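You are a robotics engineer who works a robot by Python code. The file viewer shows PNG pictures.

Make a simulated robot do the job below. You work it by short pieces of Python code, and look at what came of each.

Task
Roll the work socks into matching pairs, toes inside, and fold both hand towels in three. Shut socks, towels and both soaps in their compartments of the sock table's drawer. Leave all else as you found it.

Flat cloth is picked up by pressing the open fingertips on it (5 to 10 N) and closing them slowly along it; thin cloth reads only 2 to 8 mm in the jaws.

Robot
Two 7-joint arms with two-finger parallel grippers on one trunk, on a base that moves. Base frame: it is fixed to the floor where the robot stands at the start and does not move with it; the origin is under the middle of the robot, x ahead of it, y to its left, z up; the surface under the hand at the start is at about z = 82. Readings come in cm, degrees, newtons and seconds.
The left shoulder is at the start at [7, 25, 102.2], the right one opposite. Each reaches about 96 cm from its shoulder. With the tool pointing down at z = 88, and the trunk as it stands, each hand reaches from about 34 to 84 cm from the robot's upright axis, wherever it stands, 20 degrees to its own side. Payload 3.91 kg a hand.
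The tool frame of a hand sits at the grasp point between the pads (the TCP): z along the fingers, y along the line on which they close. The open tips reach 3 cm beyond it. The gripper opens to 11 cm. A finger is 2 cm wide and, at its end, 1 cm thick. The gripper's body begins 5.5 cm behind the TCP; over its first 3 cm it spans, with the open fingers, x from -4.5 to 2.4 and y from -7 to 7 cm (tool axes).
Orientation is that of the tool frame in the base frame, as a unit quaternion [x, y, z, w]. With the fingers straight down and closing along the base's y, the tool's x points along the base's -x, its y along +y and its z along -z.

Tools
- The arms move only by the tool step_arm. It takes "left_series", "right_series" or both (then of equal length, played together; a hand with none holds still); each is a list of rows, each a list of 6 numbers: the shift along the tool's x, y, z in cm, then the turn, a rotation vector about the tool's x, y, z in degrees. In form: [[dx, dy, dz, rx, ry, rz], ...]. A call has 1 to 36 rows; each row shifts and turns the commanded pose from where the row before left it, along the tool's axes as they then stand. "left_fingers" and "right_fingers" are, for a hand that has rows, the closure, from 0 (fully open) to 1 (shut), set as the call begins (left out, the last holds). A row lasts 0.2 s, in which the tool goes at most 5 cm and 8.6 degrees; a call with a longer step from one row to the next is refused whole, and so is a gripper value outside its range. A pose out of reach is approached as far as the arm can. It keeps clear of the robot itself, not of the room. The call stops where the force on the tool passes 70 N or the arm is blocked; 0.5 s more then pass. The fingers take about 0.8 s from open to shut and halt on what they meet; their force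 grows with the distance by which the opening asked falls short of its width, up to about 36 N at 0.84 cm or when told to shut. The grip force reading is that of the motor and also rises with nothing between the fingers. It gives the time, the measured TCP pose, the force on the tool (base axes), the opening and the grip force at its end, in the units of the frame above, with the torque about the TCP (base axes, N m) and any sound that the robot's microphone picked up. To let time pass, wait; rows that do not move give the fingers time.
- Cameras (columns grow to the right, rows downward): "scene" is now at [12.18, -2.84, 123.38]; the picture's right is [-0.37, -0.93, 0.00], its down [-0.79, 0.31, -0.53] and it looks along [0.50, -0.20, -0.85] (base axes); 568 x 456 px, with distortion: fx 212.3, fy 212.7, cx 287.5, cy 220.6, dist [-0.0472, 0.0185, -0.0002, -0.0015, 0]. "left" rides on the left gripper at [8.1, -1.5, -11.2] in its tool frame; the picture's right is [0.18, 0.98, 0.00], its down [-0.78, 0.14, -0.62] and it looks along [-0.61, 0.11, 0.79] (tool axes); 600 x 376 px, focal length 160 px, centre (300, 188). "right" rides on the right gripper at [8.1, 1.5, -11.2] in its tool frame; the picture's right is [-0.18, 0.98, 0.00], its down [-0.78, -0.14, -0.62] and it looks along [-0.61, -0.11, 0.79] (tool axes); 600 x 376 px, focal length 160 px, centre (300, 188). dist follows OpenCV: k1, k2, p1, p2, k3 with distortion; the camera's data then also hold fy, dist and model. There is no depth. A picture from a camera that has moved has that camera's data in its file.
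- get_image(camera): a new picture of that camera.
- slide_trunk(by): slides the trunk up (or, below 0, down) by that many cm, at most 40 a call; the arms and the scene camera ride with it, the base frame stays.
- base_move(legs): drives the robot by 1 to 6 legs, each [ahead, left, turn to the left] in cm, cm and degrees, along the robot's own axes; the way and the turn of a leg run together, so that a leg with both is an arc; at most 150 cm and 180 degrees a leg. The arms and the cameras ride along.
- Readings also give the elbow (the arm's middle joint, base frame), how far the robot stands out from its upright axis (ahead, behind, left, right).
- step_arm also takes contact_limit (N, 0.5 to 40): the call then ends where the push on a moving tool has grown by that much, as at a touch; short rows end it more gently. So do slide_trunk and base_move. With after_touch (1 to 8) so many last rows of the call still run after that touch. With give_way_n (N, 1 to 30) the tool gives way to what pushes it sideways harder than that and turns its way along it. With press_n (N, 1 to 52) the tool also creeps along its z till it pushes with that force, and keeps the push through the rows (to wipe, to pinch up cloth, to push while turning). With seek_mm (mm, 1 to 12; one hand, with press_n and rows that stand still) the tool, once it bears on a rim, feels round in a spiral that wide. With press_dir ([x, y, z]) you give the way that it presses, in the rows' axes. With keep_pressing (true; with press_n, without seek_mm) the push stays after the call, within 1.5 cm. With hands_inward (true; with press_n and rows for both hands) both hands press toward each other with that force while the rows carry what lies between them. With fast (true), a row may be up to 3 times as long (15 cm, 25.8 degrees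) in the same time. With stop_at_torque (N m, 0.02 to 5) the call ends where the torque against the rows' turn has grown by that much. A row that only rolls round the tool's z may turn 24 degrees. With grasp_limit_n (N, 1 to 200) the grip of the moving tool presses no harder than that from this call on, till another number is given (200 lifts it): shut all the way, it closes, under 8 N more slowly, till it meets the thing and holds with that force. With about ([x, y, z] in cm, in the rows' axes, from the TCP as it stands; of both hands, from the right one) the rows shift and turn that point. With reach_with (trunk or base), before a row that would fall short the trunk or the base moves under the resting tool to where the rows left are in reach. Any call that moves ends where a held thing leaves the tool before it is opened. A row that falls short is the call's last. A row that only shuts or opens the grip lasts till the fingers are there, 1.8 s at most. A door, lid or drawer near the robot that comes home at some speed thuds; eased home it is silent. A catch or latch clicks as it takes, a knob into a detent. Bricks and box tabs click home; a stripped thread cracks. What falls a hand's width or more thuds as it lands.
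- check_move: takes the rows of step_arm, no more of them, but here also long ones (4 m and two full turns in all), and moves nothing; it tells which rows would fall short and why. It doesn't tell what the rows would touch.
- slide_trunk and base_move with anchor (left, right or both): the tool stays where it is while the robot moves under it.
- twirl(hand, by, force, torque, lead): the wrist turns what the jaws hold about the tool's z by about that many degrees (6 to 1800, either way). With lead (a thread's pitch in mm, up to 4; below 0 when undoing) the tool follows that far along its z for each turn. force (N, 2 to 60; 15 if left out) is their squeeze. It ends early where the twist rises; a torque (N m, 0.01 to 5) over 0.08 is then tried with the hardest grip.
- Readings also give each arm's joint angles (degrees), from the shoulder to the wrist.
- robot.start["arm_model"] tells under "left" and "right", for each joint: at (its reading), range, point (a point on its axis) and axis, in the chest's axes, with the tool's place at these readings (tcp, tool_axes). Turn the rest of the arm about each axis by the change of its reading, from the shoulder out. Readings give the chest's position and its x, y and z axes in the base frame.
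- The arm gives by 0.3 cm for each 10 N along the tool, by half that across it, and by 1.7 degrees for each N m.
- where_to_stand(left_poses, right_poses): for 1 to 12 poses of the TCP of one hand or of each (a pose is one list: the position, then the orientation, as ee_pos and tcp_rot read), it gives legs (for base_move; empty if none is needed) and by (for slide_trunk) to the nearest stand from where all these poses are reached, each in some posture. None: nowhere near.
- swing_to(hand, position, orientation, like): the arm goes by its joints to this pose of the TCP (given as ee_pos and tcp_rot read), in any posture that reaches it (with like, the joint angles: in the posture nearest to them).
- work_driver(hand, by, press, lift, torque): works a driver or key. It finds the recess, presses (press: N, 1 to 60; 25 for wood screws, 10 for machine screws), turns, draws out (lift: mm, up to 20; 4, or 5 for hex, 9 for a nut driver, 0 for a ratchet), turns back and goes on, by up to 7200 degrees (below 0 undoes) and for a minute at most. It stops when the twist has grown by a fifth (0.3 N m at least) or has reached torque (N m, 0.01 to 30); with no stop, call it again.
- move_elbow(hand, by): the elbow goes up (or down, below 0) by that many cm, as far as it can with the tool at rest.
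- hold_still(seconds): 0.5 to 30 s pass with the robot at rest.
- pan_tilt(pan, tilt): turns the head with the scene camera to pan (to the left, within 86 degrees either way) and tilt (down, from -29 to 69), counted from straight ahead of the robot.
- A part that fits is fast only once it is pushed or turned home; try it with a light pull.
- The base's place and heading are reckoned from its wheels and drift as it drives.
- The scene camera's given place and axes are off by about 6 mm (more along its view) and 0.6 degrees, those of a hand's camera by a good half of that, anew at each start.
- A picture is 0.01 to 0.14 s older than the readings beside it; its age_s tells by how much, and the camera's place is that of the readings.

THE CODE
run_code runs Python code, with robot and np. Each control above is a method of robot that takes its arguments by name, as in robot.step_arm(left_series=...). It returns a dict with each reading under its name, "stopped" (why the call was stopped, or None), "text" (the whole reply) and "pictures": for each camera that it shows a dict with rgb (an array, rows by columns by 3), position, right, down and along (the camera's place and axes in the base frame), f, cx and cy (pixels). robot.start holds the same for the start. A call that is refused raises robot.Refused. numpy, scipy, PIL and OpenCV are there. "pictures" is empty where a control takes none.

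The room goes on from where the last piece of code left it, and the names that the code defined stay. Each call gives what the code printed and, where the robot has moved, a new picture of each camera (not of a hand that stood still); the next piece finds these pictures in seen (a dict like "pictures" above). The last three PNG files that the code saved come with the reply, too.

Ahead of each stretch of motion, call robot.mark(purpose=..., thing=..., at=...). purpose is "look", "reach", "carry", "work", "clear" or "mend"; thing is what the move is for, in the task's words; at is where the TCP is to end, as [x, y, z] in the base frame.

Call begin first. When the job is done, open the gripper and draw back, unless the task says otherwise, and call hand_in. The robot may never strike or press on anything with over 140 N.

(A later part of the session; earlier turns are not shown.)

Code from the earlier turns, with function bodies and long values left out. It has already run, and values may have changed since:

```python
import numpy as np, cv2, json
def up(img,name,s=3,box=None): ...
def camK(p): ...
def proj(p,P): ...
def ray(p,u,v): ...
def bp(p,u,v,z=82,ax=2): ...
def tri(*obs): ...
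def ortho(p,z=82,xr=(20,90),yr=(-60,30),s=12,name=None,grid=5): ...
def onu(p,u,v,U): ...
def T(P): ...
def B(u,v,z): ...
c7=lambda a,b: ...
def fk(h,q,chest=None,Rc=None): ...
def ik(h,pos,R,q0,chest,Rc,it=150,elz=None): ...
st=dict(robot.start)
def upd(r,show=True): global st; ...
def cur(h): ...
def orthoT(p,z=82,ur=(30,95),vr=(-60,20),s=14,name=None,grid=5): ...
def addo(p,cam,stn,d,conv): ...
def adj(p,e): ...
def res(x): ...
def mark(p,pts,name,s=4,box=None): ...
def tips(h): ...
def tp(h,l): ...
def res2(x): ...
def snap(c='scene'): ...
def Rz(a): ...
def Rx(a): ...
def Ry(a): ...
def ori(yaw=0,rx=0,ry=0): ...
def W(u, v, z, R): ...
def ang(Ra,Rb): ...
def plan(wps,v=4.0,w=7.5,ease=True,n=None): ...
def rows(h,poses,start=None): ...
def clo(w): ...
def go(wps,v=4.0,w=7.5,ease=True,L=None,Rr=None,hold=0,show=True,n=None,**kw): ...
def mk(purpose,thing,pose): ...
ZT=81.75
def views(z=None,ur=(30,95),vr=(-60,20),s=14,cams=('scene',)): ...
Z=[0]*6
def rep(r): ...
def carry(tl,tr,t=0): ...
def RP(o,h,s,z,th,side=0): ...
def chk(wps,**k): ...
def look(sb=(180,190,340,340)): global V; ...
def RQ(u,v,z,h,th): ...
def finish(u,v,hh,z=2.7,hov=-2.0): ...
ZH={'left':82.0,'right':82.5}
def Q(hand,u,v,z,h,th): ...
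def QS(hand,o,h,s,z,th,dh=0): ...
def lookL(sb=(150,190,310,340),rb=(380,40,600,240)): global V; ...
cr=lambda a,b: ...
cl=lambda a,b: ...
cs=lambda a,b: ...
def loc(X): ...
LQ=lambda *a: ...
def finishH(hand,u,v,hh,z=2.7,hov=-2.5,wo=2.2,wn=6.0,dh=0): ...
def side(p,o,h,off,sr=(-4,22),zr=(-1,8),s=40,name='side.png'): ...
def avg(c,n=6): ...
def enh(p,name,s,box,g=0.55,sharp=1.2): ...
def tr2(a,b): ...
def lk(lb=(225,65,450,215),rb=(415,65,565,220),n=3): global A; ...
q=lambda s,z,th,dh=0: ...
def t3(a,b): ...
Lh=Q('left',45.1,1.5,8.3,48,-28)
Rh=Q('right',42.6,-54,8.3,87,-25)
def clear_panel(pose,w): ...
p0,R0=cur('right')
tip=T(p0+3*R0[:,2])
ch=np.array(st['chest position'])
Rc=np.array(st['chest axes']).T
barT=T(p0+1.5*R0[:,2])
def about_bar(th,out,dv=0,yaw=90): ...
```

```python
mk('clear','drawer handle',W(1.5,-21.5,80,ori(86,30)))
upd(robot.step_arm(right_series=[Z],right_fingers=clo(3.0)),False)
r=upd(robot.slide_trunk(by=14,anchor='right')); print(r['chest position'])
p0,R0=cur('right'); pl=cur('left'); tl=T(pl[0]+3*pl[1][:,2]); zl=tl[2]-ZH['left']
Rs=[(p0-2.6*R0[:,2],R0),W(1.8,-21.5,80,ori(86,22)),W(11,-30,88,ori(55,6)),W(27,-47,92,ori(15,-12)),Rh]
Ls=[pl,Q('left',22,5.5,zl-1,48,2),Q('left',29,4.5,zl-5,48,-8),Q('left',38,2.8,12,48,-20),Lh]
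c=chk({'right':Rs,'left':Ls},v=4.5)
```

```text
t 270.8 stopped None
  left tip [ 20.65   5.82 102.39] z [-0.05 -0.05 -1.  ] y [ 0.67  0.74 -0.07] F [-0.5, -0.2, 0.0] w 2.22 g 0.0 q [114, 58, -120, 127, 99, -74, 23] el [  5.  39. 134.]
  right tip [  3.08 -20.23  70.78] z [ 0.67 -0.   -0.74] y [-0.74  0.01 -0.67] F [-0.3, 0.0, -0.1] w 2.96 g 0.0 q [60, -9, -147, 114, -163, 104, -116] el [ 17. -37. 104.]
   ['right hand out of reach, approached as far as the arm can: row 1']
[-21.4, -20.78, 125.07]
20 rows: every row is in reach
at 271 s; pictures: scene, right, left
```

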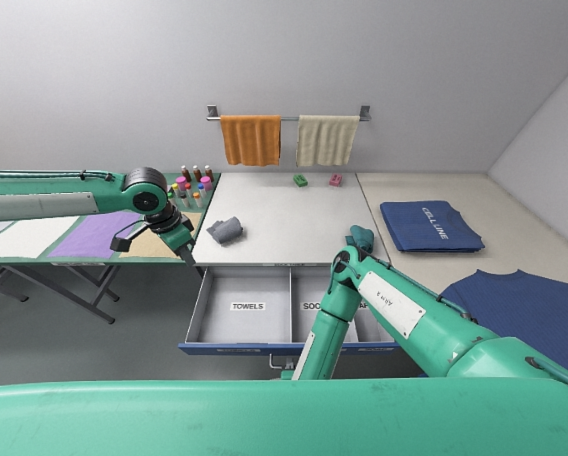

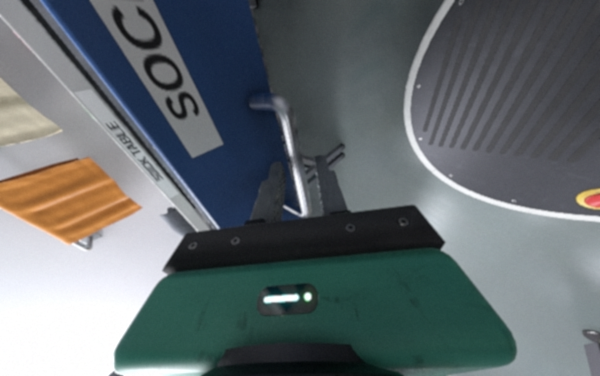

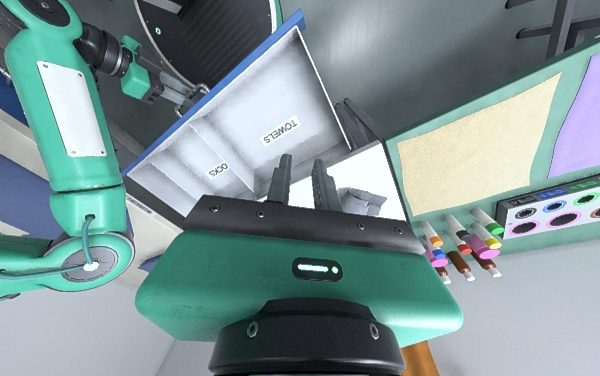

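```python
mk('clear','drawer handle',Rs[1])
go({'right':Rs[:2],'left':Ls[:2]},v=3,show=False)
mk('reach','teal socks',Rh)
r=go({'right':Rs[2:],'left':Ls[2:]},v=4.5,w=8,L=8.8,Rr=9.0,grasp_limit_n=200)
A={c:avg(c,4) for c in('right','scene','left')}
orthoT(A['left'],ZT+2.8,(34,62),(-10,18),28,'o1.png',2); orthoT(A['right'],ZT+2.3,(30,58),(-66,-38),28,'o2.png',2); orthoT(A['scene'],ZT+2.6,(30,62),(-62,18),16,'o3.png',2)
```

```text
t 276.6 stopped None
  left tip [45.15  1.68 90.32] z [ 0.31  0.36 -0.88] y [0.59 0.66 0.47] F [-0.2, 0.0, -0.7] w 8.82 g 0.1 q [98, 24, -126, 89, 71, -70, 32] el [ 21.  20. 129.]
  right tip [ 42.63 -54.01  91.  ] z [ 0.03  0.42 -0.91] y [0.05 0.9  0.42] F [0.0, 0.1, 0.4] w 9.01 g 0.1 q [81, 54, -96, 77, -68, 65, -162] el [  8. -75. 121.]
at 277 s; pictures: scene, right, left, o1.png, o2.png, o3.png
```

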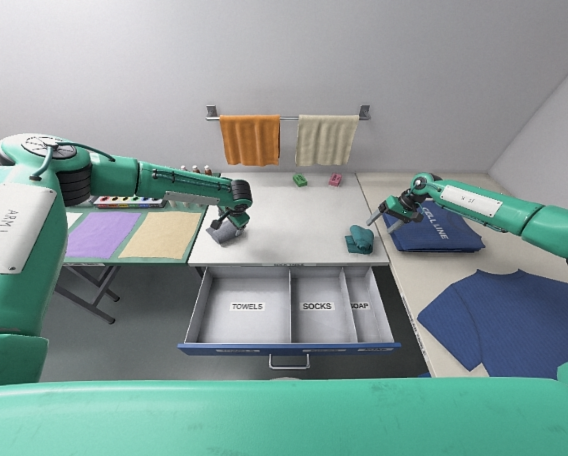

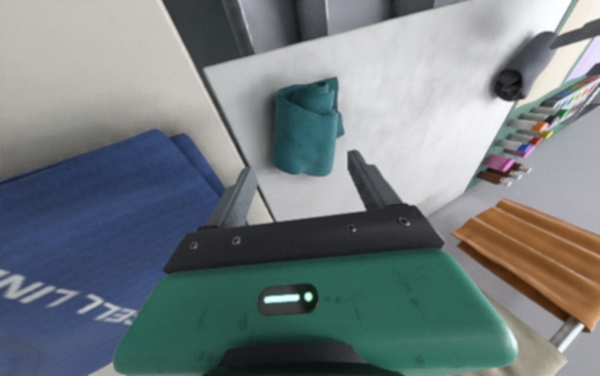

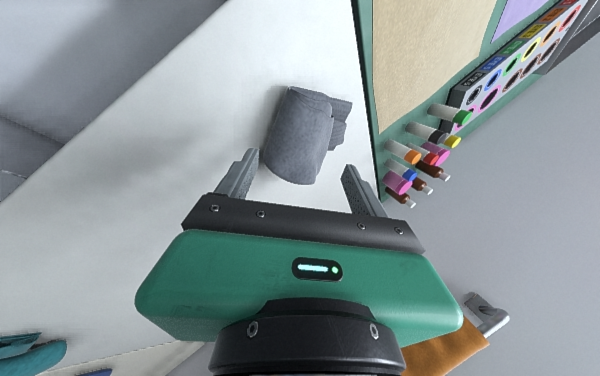

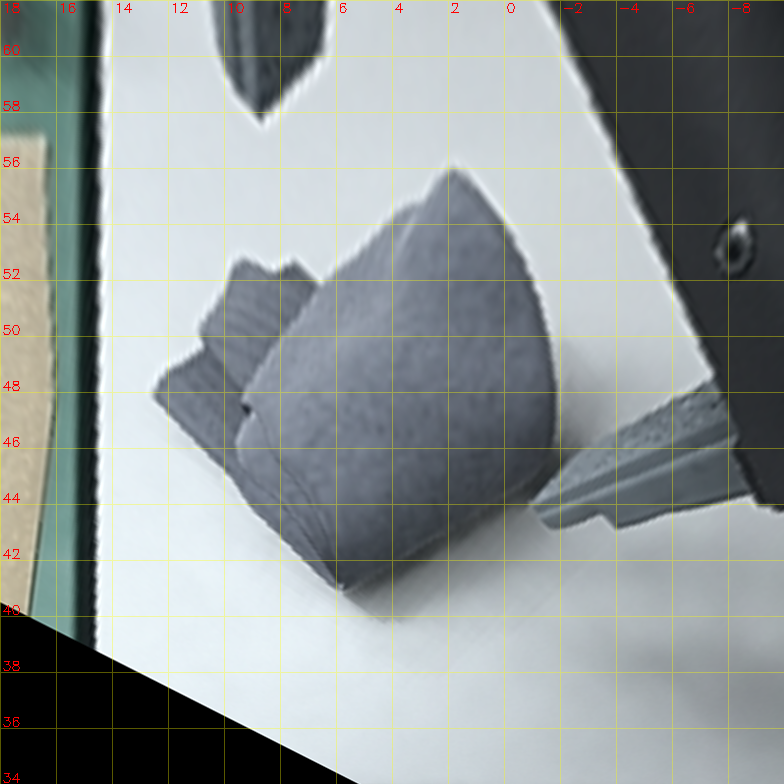

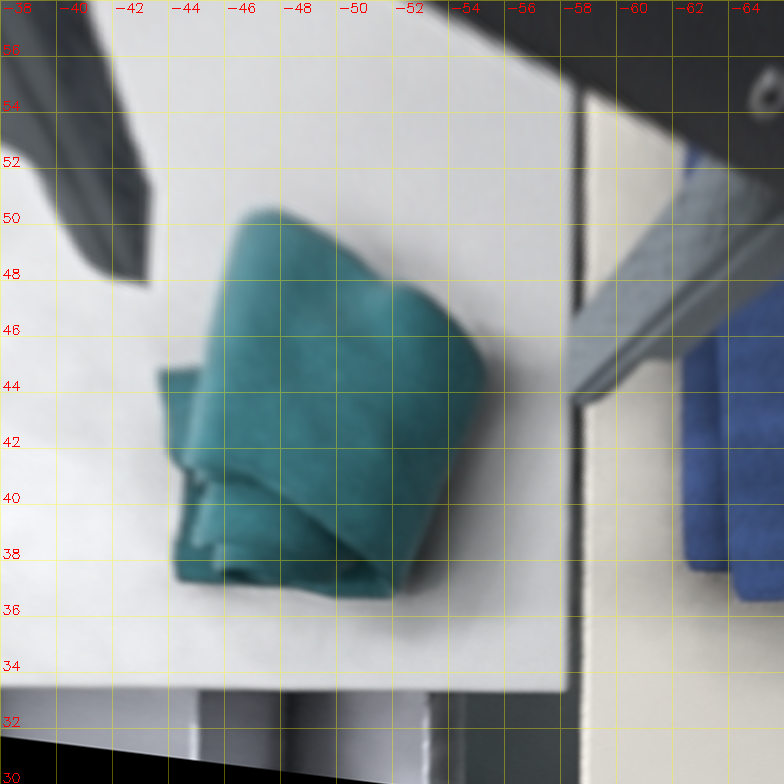

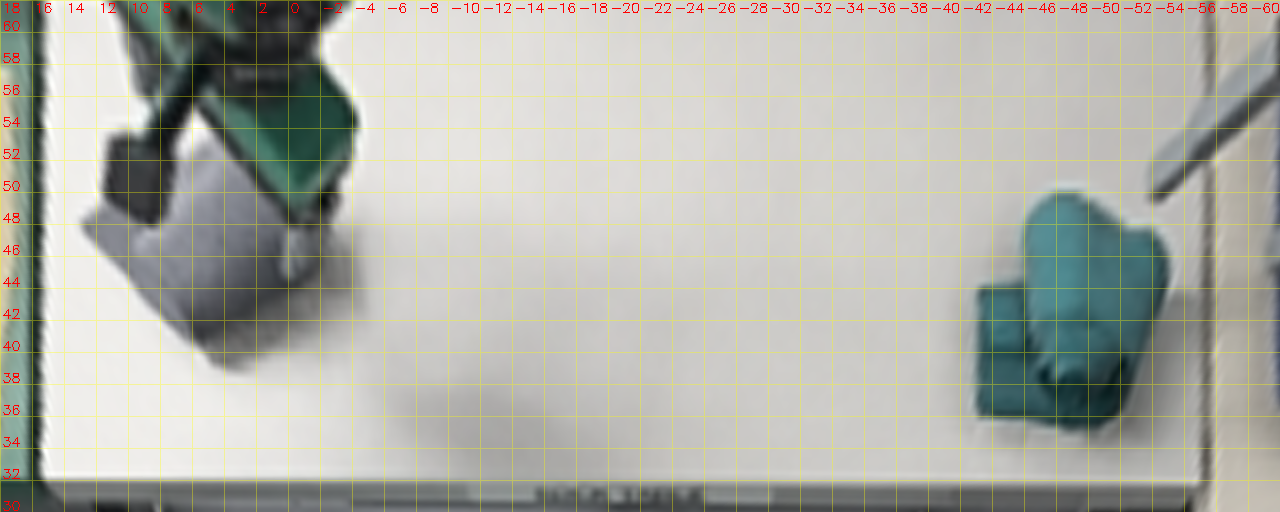

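```python
ql=lambda s,z,th:QS('left',(46.5,3.9),39,s,z,th)
qr=lambda s,z,th:QS('right',(42.5,-50.1),81,s,z,th)
w1={'left':[ql(-0.9,5.2,-26),ql(0.0,2.65,-25)],'right':[qr(-1.2,5.2,-25),qr(-0.3,2.7,-25)]}
c=chk(w1,v=2)
if 'every row' in c['text']:
    mk('reach','sock rolls',w1['left'][-1])
    r=go(w1,v=2)
    A={c:avg(c,2) for c in('right','left')}
    enh(A['left'],'l.png',4,(170,50,470,230),0.7,0.5); enh(A['right'],'r.png',4,(170,50,470,230),0.6,0.8)
```

```text
4 rows: every row is in reach
t 278.0 stopped None
  left tip [46.51  3.87 84.7 ] z [ 0.33  0.26 -0.91] y [0.71 0.57 0.42] F [-0.2, 0.2, -0.6] w 8.82 g 0.0 q [91, 28, -123, 85, 66, -63, 20] el [ 20.  23. 125.]
  right tip [ 42.32 -50.38  85.16] z [ 0.06  0.42 -0.91] y [0.14 0.9  0.42] F [-0.2, 0.1, 0.5] w 9.01 g 0.1 q [77, 51, -100, 78, -70, 56, -154] el [  9. -74. 119.]
at 278 s; pictures: scene, right, left, l.png, r.png
```

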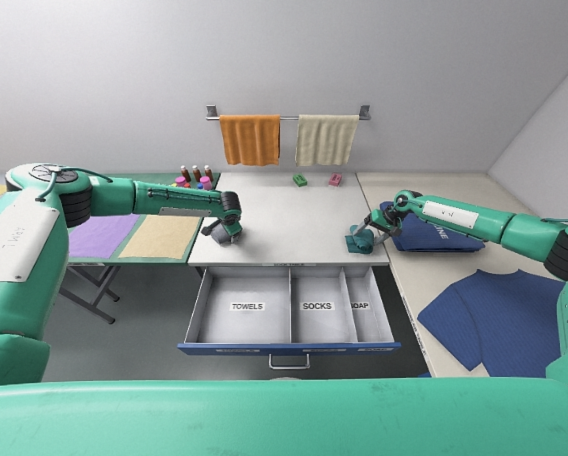

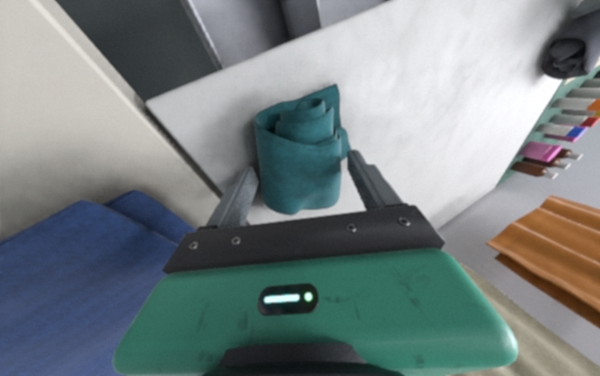

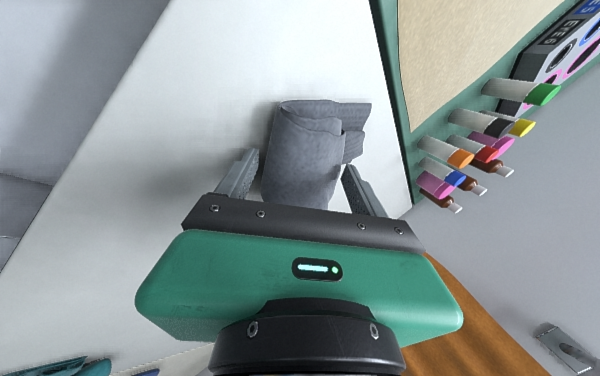

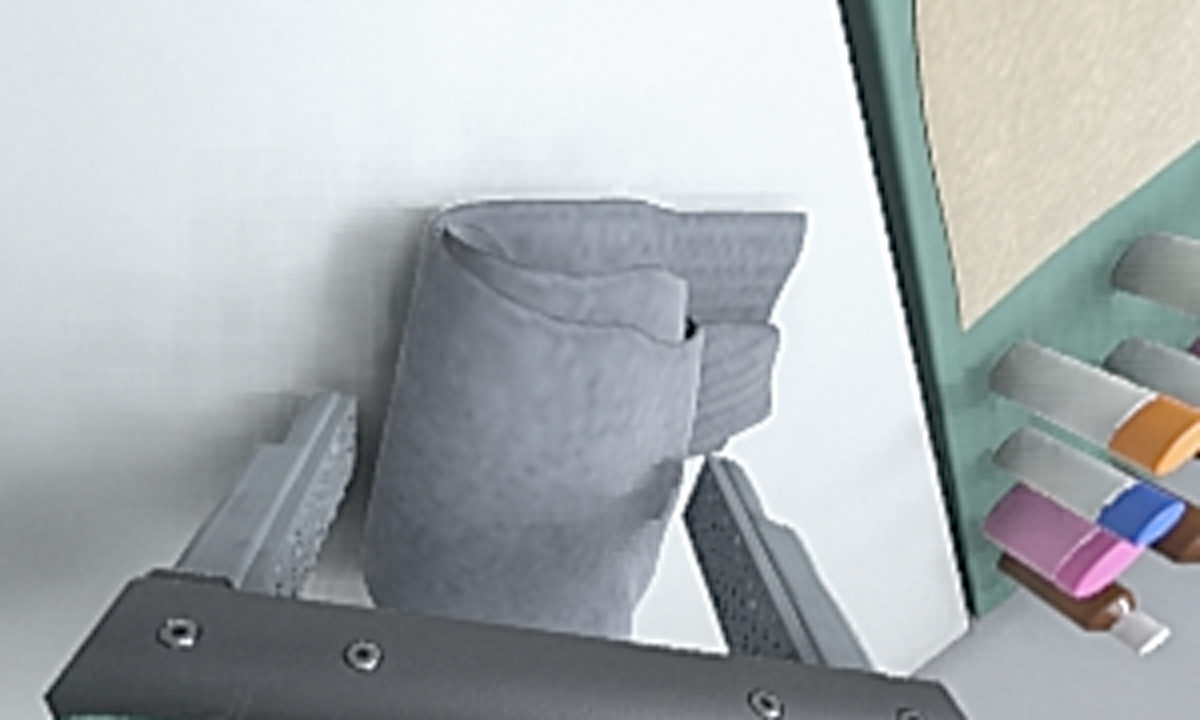

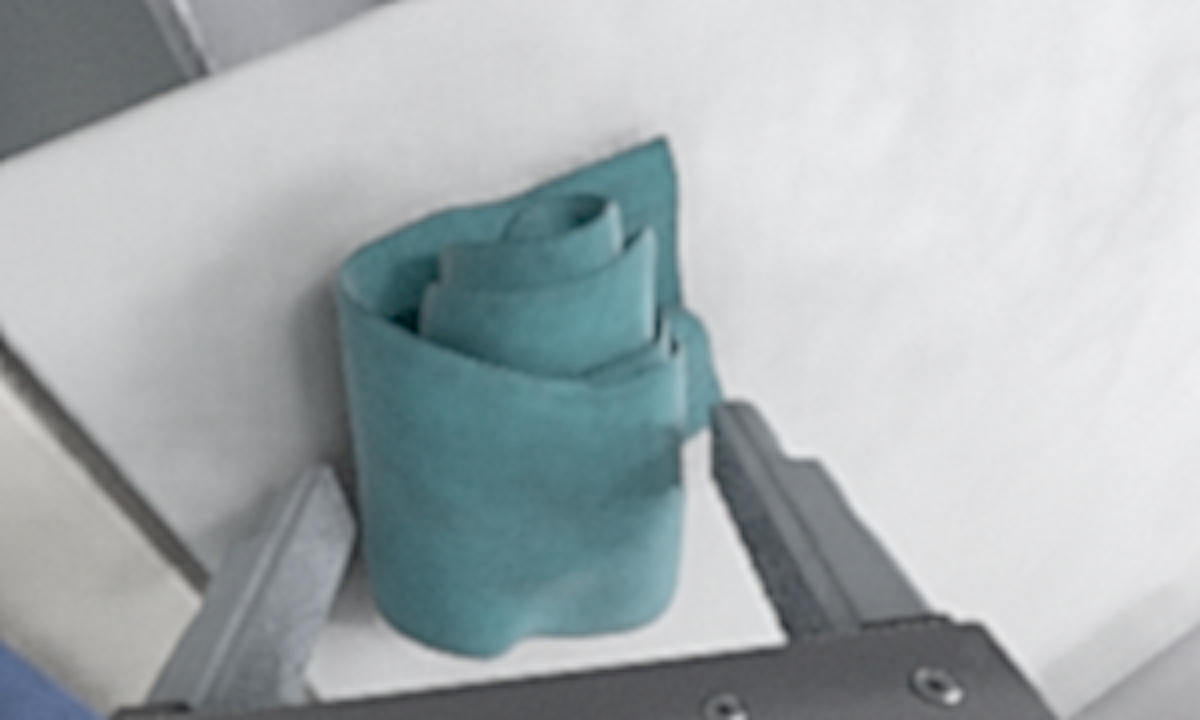

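```python
w2={'left':[ql(0.2,2.1,-21),ql(0.5,1.45,-21)],'right':[qr(-0.1,2.15,-21),qr(0.2,1.45,-21)]}
mk('reach','sock rolls',w2['left'][-1])
r=go(w2,n=12,hold=2,ease=False,L=2.7,Rr=2.7,grasp_limit_n=15)
w3={'left':[ql(0.6,5,-15),QS('left',(45,1.5),50,0,9.5,-2)],'right':[qr(0.3,5,-15),QS('right',(40.5,-49),85,0,9.5,-2)]}
mk('carry','sock rolls',w3['left'][-1])
r=go(w3,v=2.5)
A={c:avg(c,3) for c in('right','left','scene')}
enh(A['left'],'l.png',4,(170,30,470,230),0.7,0.5); enh(A['right'],'r.png',4,(170,30,470,230),0.6,0.8); enh(A['scene'],'s.png',5,(170,180,430,310),0.7,0.8)
```

```text
t 281.4 stopped None
  left tip [46.94  4.23 83.5 ] z [ 0.28  0.23 -0.93] y [0.73 0.59 0.36] F [-0.5, -0.4, 1.8] w 2.72 g 3.0 q [89, 28, -122, 82, 70, -61, 14] el [ 20.  23. 124.]
  right tip [ 42.67 -49.91  84.07] z [ 0.06  0.36 -0.93] y [0.14 0.92 0.36] F [-0.1, 0.7, 3.6] w 2.89 g 2.1 q [78, 49, -102, 78, -74, 56, -151] el [ 10. -73. 119.]
t 281.8 stopped stopped in row 1 (right hand): the held thing left the tool; the commanded pose is now the measured one
  left tip [46.91  4.22 83.82] z [ 0.27  0.22 -0.94] y [0.73 0.59 0.35] F [0.1, 0.3, 0.6] w 2.7 g 2.6 q [90, 28, -121, 82, 71, -61, 13] el [ 20.  23. 124.]
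  right tip [ 42.61 -49.91  84.33] z [ 0.06  0.34 -0.94] y [0.14 0.93 0.35] F [0.2, 0.6, 1.8] w 2.64 g 1.6 q [78, 49, -102, 78, -75, 56, -150] el [ 10. -73. 119.]
at 282 s; pictures: scene, right, left, l.png, r.png, s.png
```

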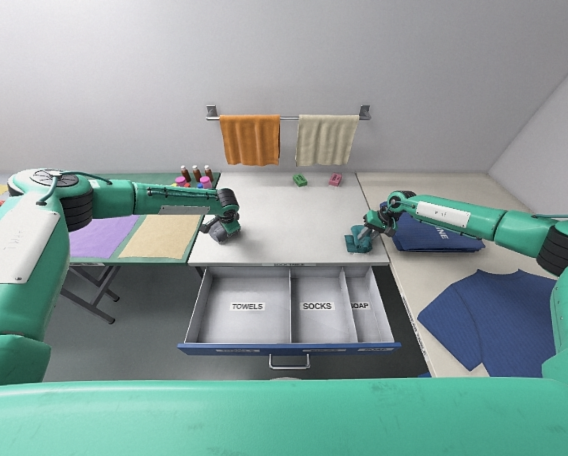

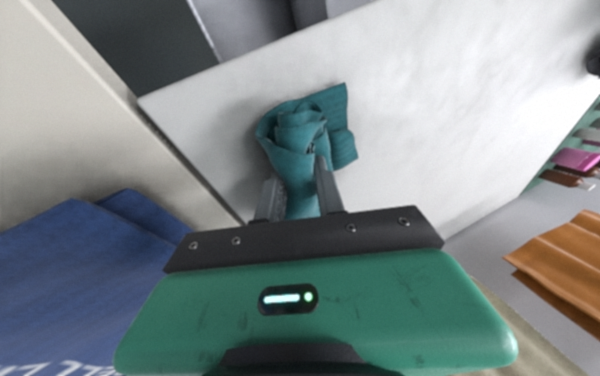

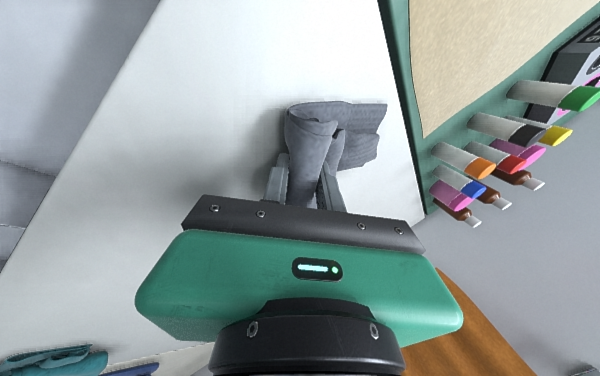

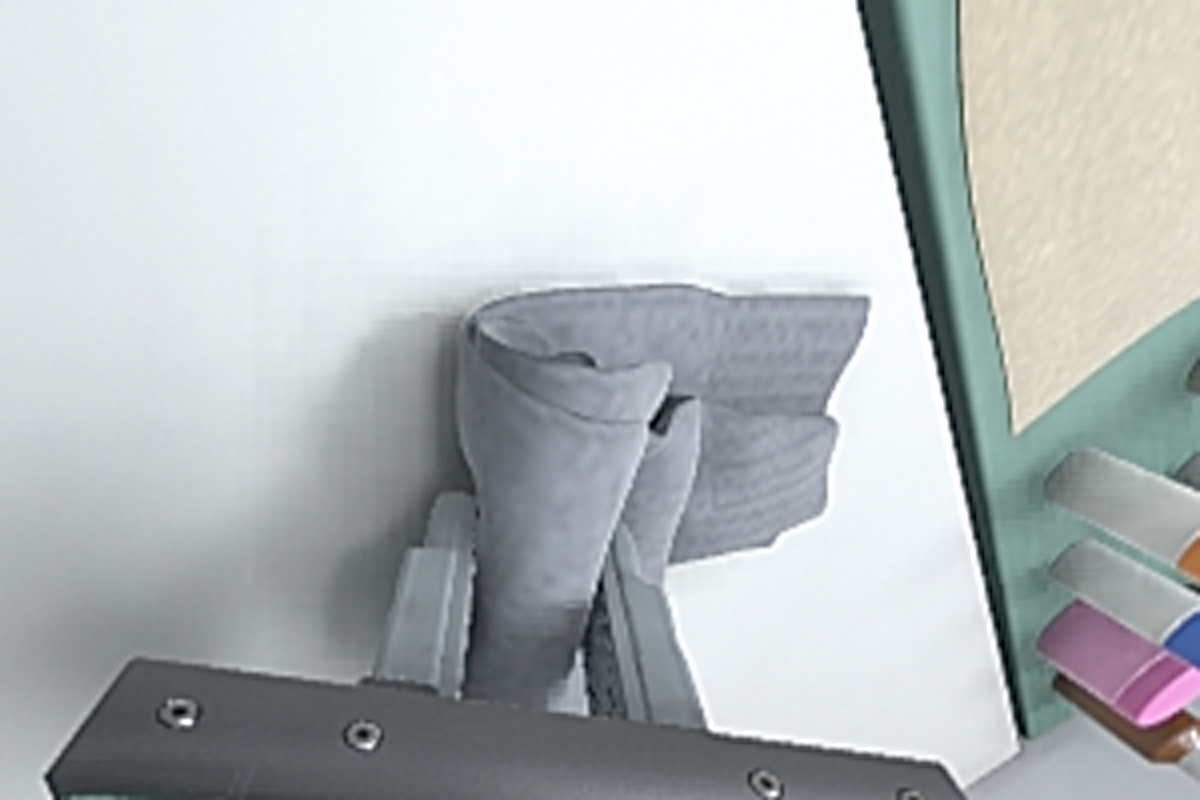

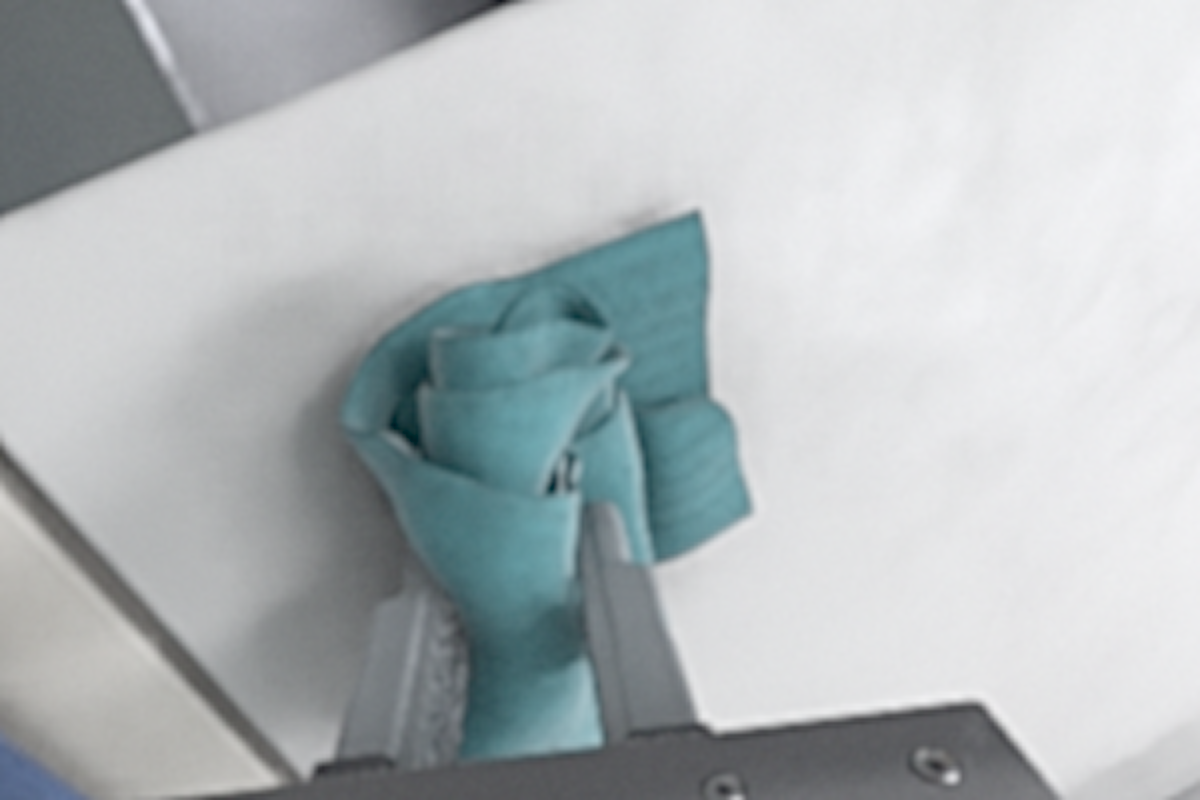

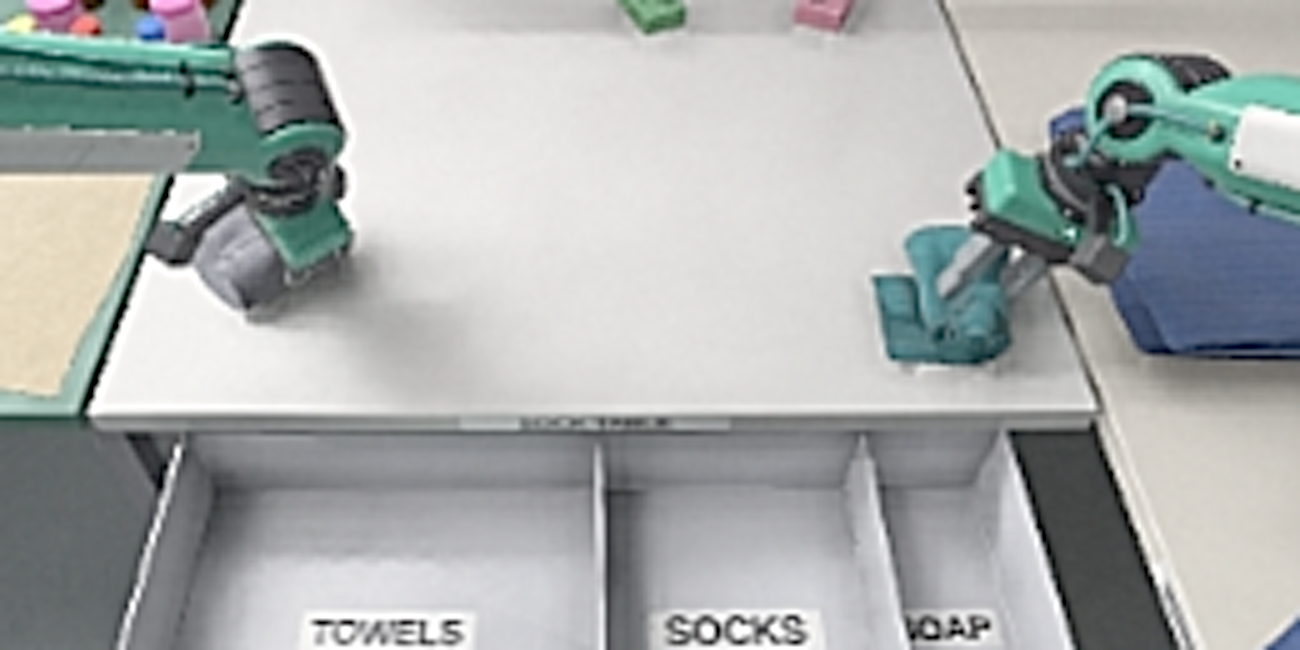

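```python
r=upd(robot.step_arm(left_series=[Z]*5,right_series=[Z]*5,left_fingers=1.0,right_fingers=1.0,grasp_limit_n=12))
A={c:avg(c,3) for c in('right','left')}
enh(A['left'],'l.png',6,(230,70,430,220),0.7,0.5); enh(A['right'],'r.png',6,(210,60,410,230),0.6,0.8)
```

```text
t 284.5 stopped None
  left tip [46.9   4.21 83.87] z [ 0.27  0.22 -0.94] y [0.73 0.59 0.34] F [-0.1, -0.1, 1.2] w 1.75 g 9.6 q [89, 29, -121, 82, 71, -61, 13] el [ 19.  24. 124.]
  right tip [ 42.61 -49.93  84.4 ] z [ 0.06  0.35 -0.94] y [0.14 0.93 0.35] F [0.1, 0.5, 2.8] w 1.71 g 9.3 q [78, 49, -102, 78, -75, 56, -150] el [ 10. -73. 119.]
at 285 s; pictures: scene, right, left, l.png, r.png
```

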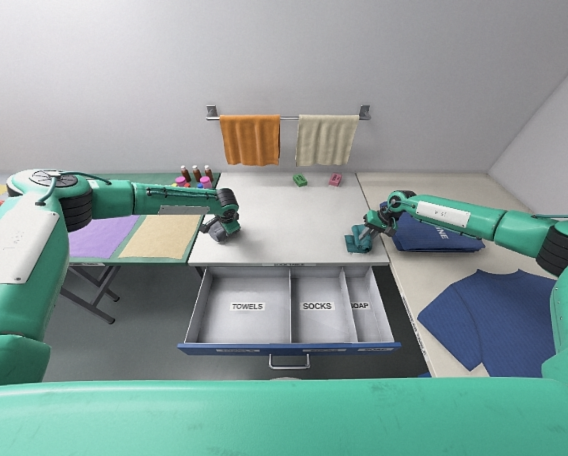

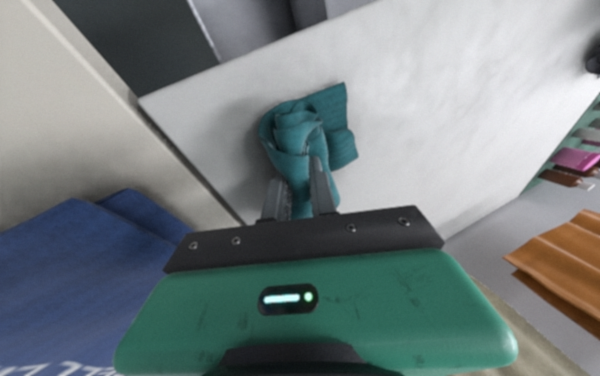

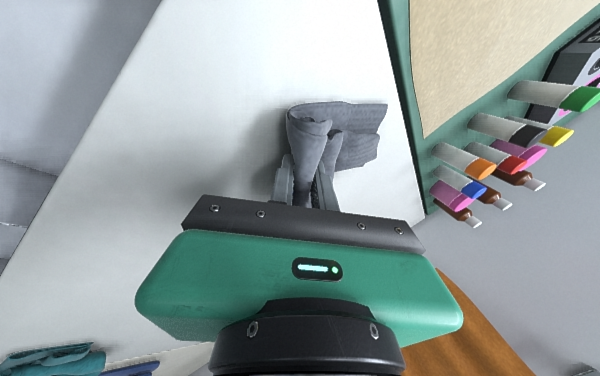

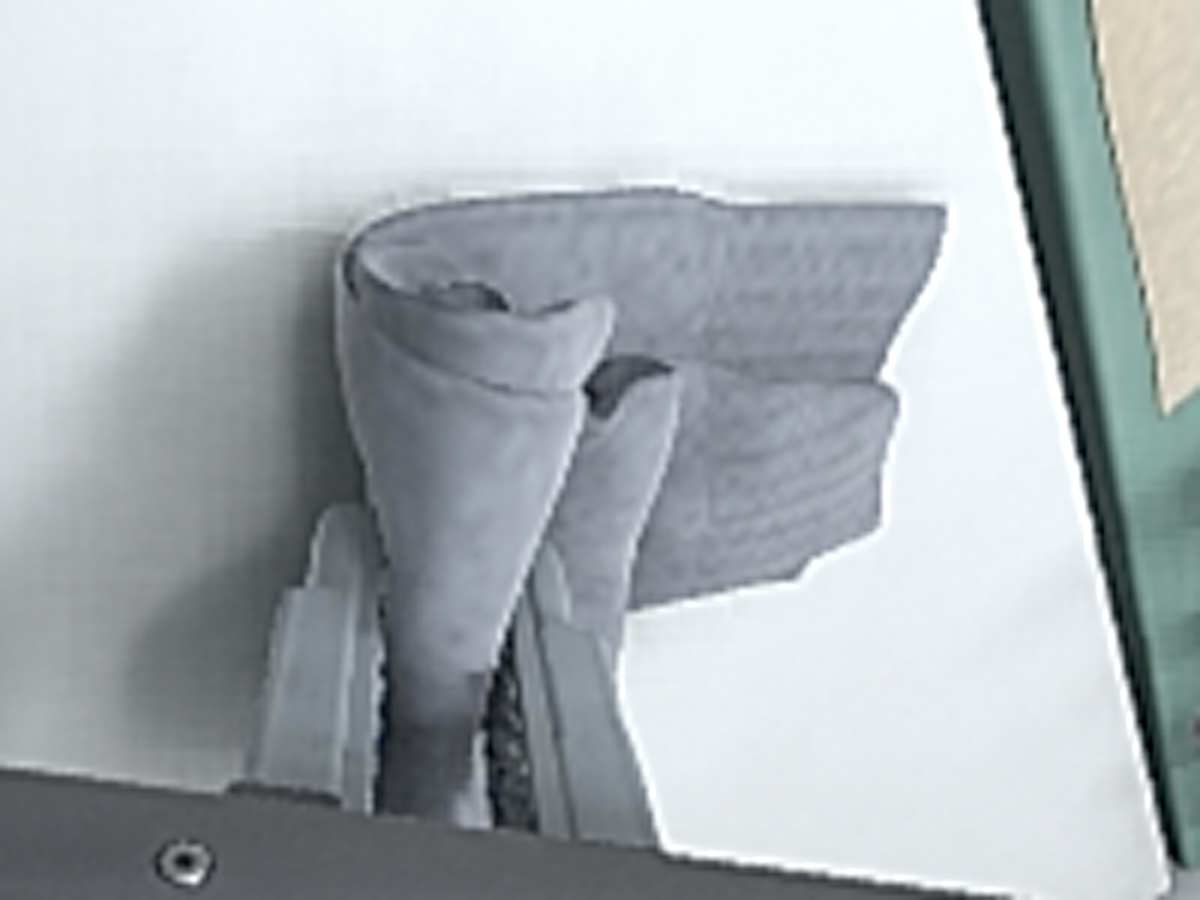

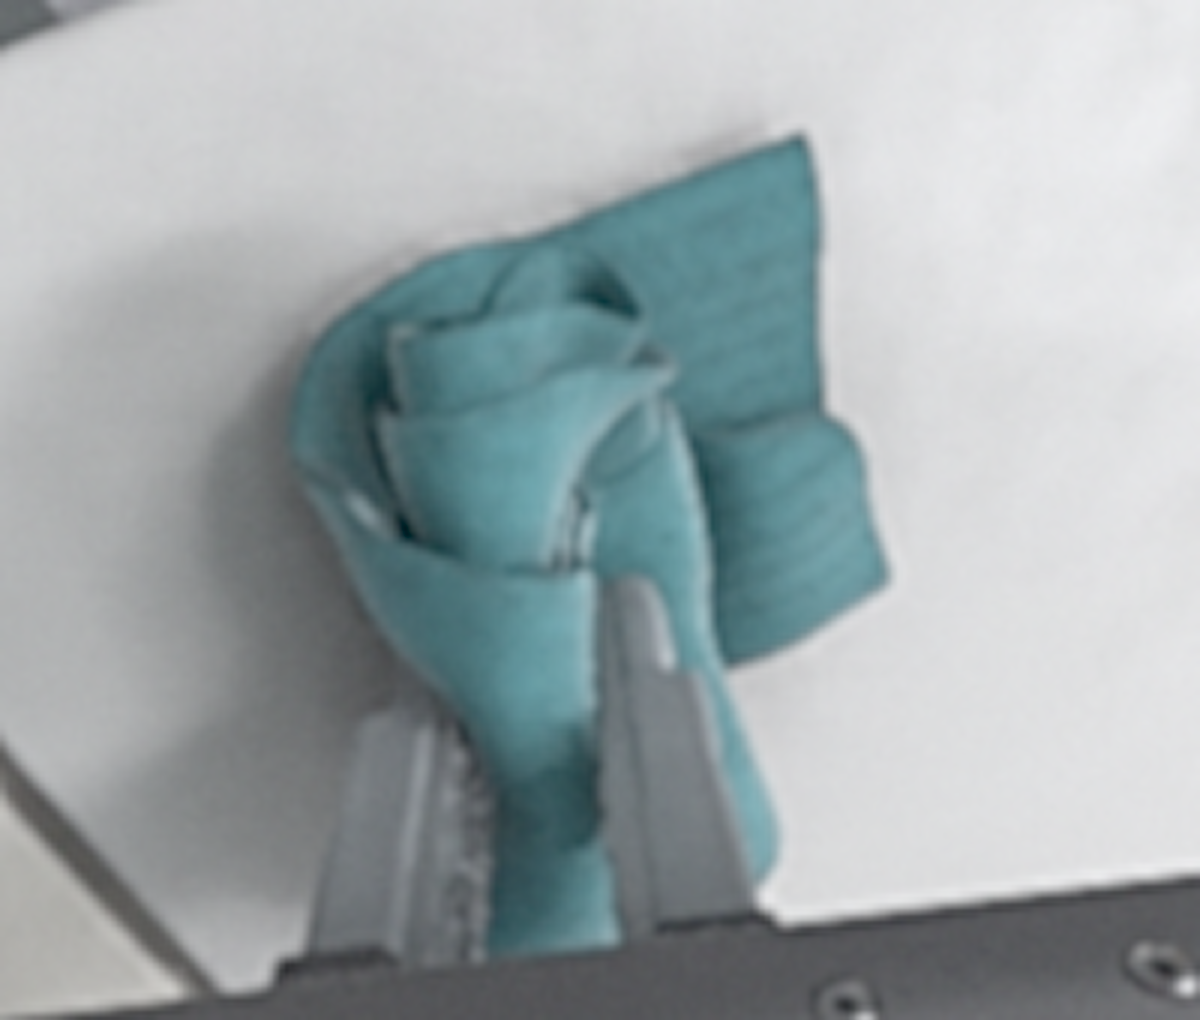

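```python
w3={'left':[ql(0.6,5.5,-15),QS('left',(44,-1),52,0,11.5,-2),QS('left',(36,-12),72,0,13,8)],
    'right':[qr(0.3,5.5,-15),QS('right',(41,-50),82,0,10.5,-4),QS('right',(33,-51),82,0,12,4)]}
c=chk(w3,v=3)
if 'every row' in c['text']:
    mk('carry','sock rolls',w3['left'][-1])
    r=go(w3,v=3)
    A={c:avg(c,3) for c in('right','left','scene')}
    enh(A['left'],'l.png',3,(0,0,600,376),0.7,0.5); enh(A['right'],'r.png',3,(0,0,600,376),0.6,0.8); enh(A['scene'],'s.png',6,(200,180,430,330),0.7,0.8)
```

```text
10 rows: every row is in reach
t 289.6 stopped None
  left tip [ 36.02 -12.09  94.87] z [-0.04 -0.13 -0.99] y [ 0.31  0.94 -0.13] F [-0.3, 0.1, 0.0] w 1.63 g 10.2 q [94, 27, -108, 94, 98, -68, 46] el [ 20.  22. 127.]
  right tip [ 32.97 -50.93  94.44] z [-0.01 -0.07 -1.  ] y [ 0.14  0.99 -0.07] F [0.1, 0.2, 0.0] w 1.63 g 10.0 q [97, 54, -112, 105, -93, 77, -121] el [  8. -75. 127.]
at 290 s; pictures: scene, right, left, l.png, r.png, s.png
```

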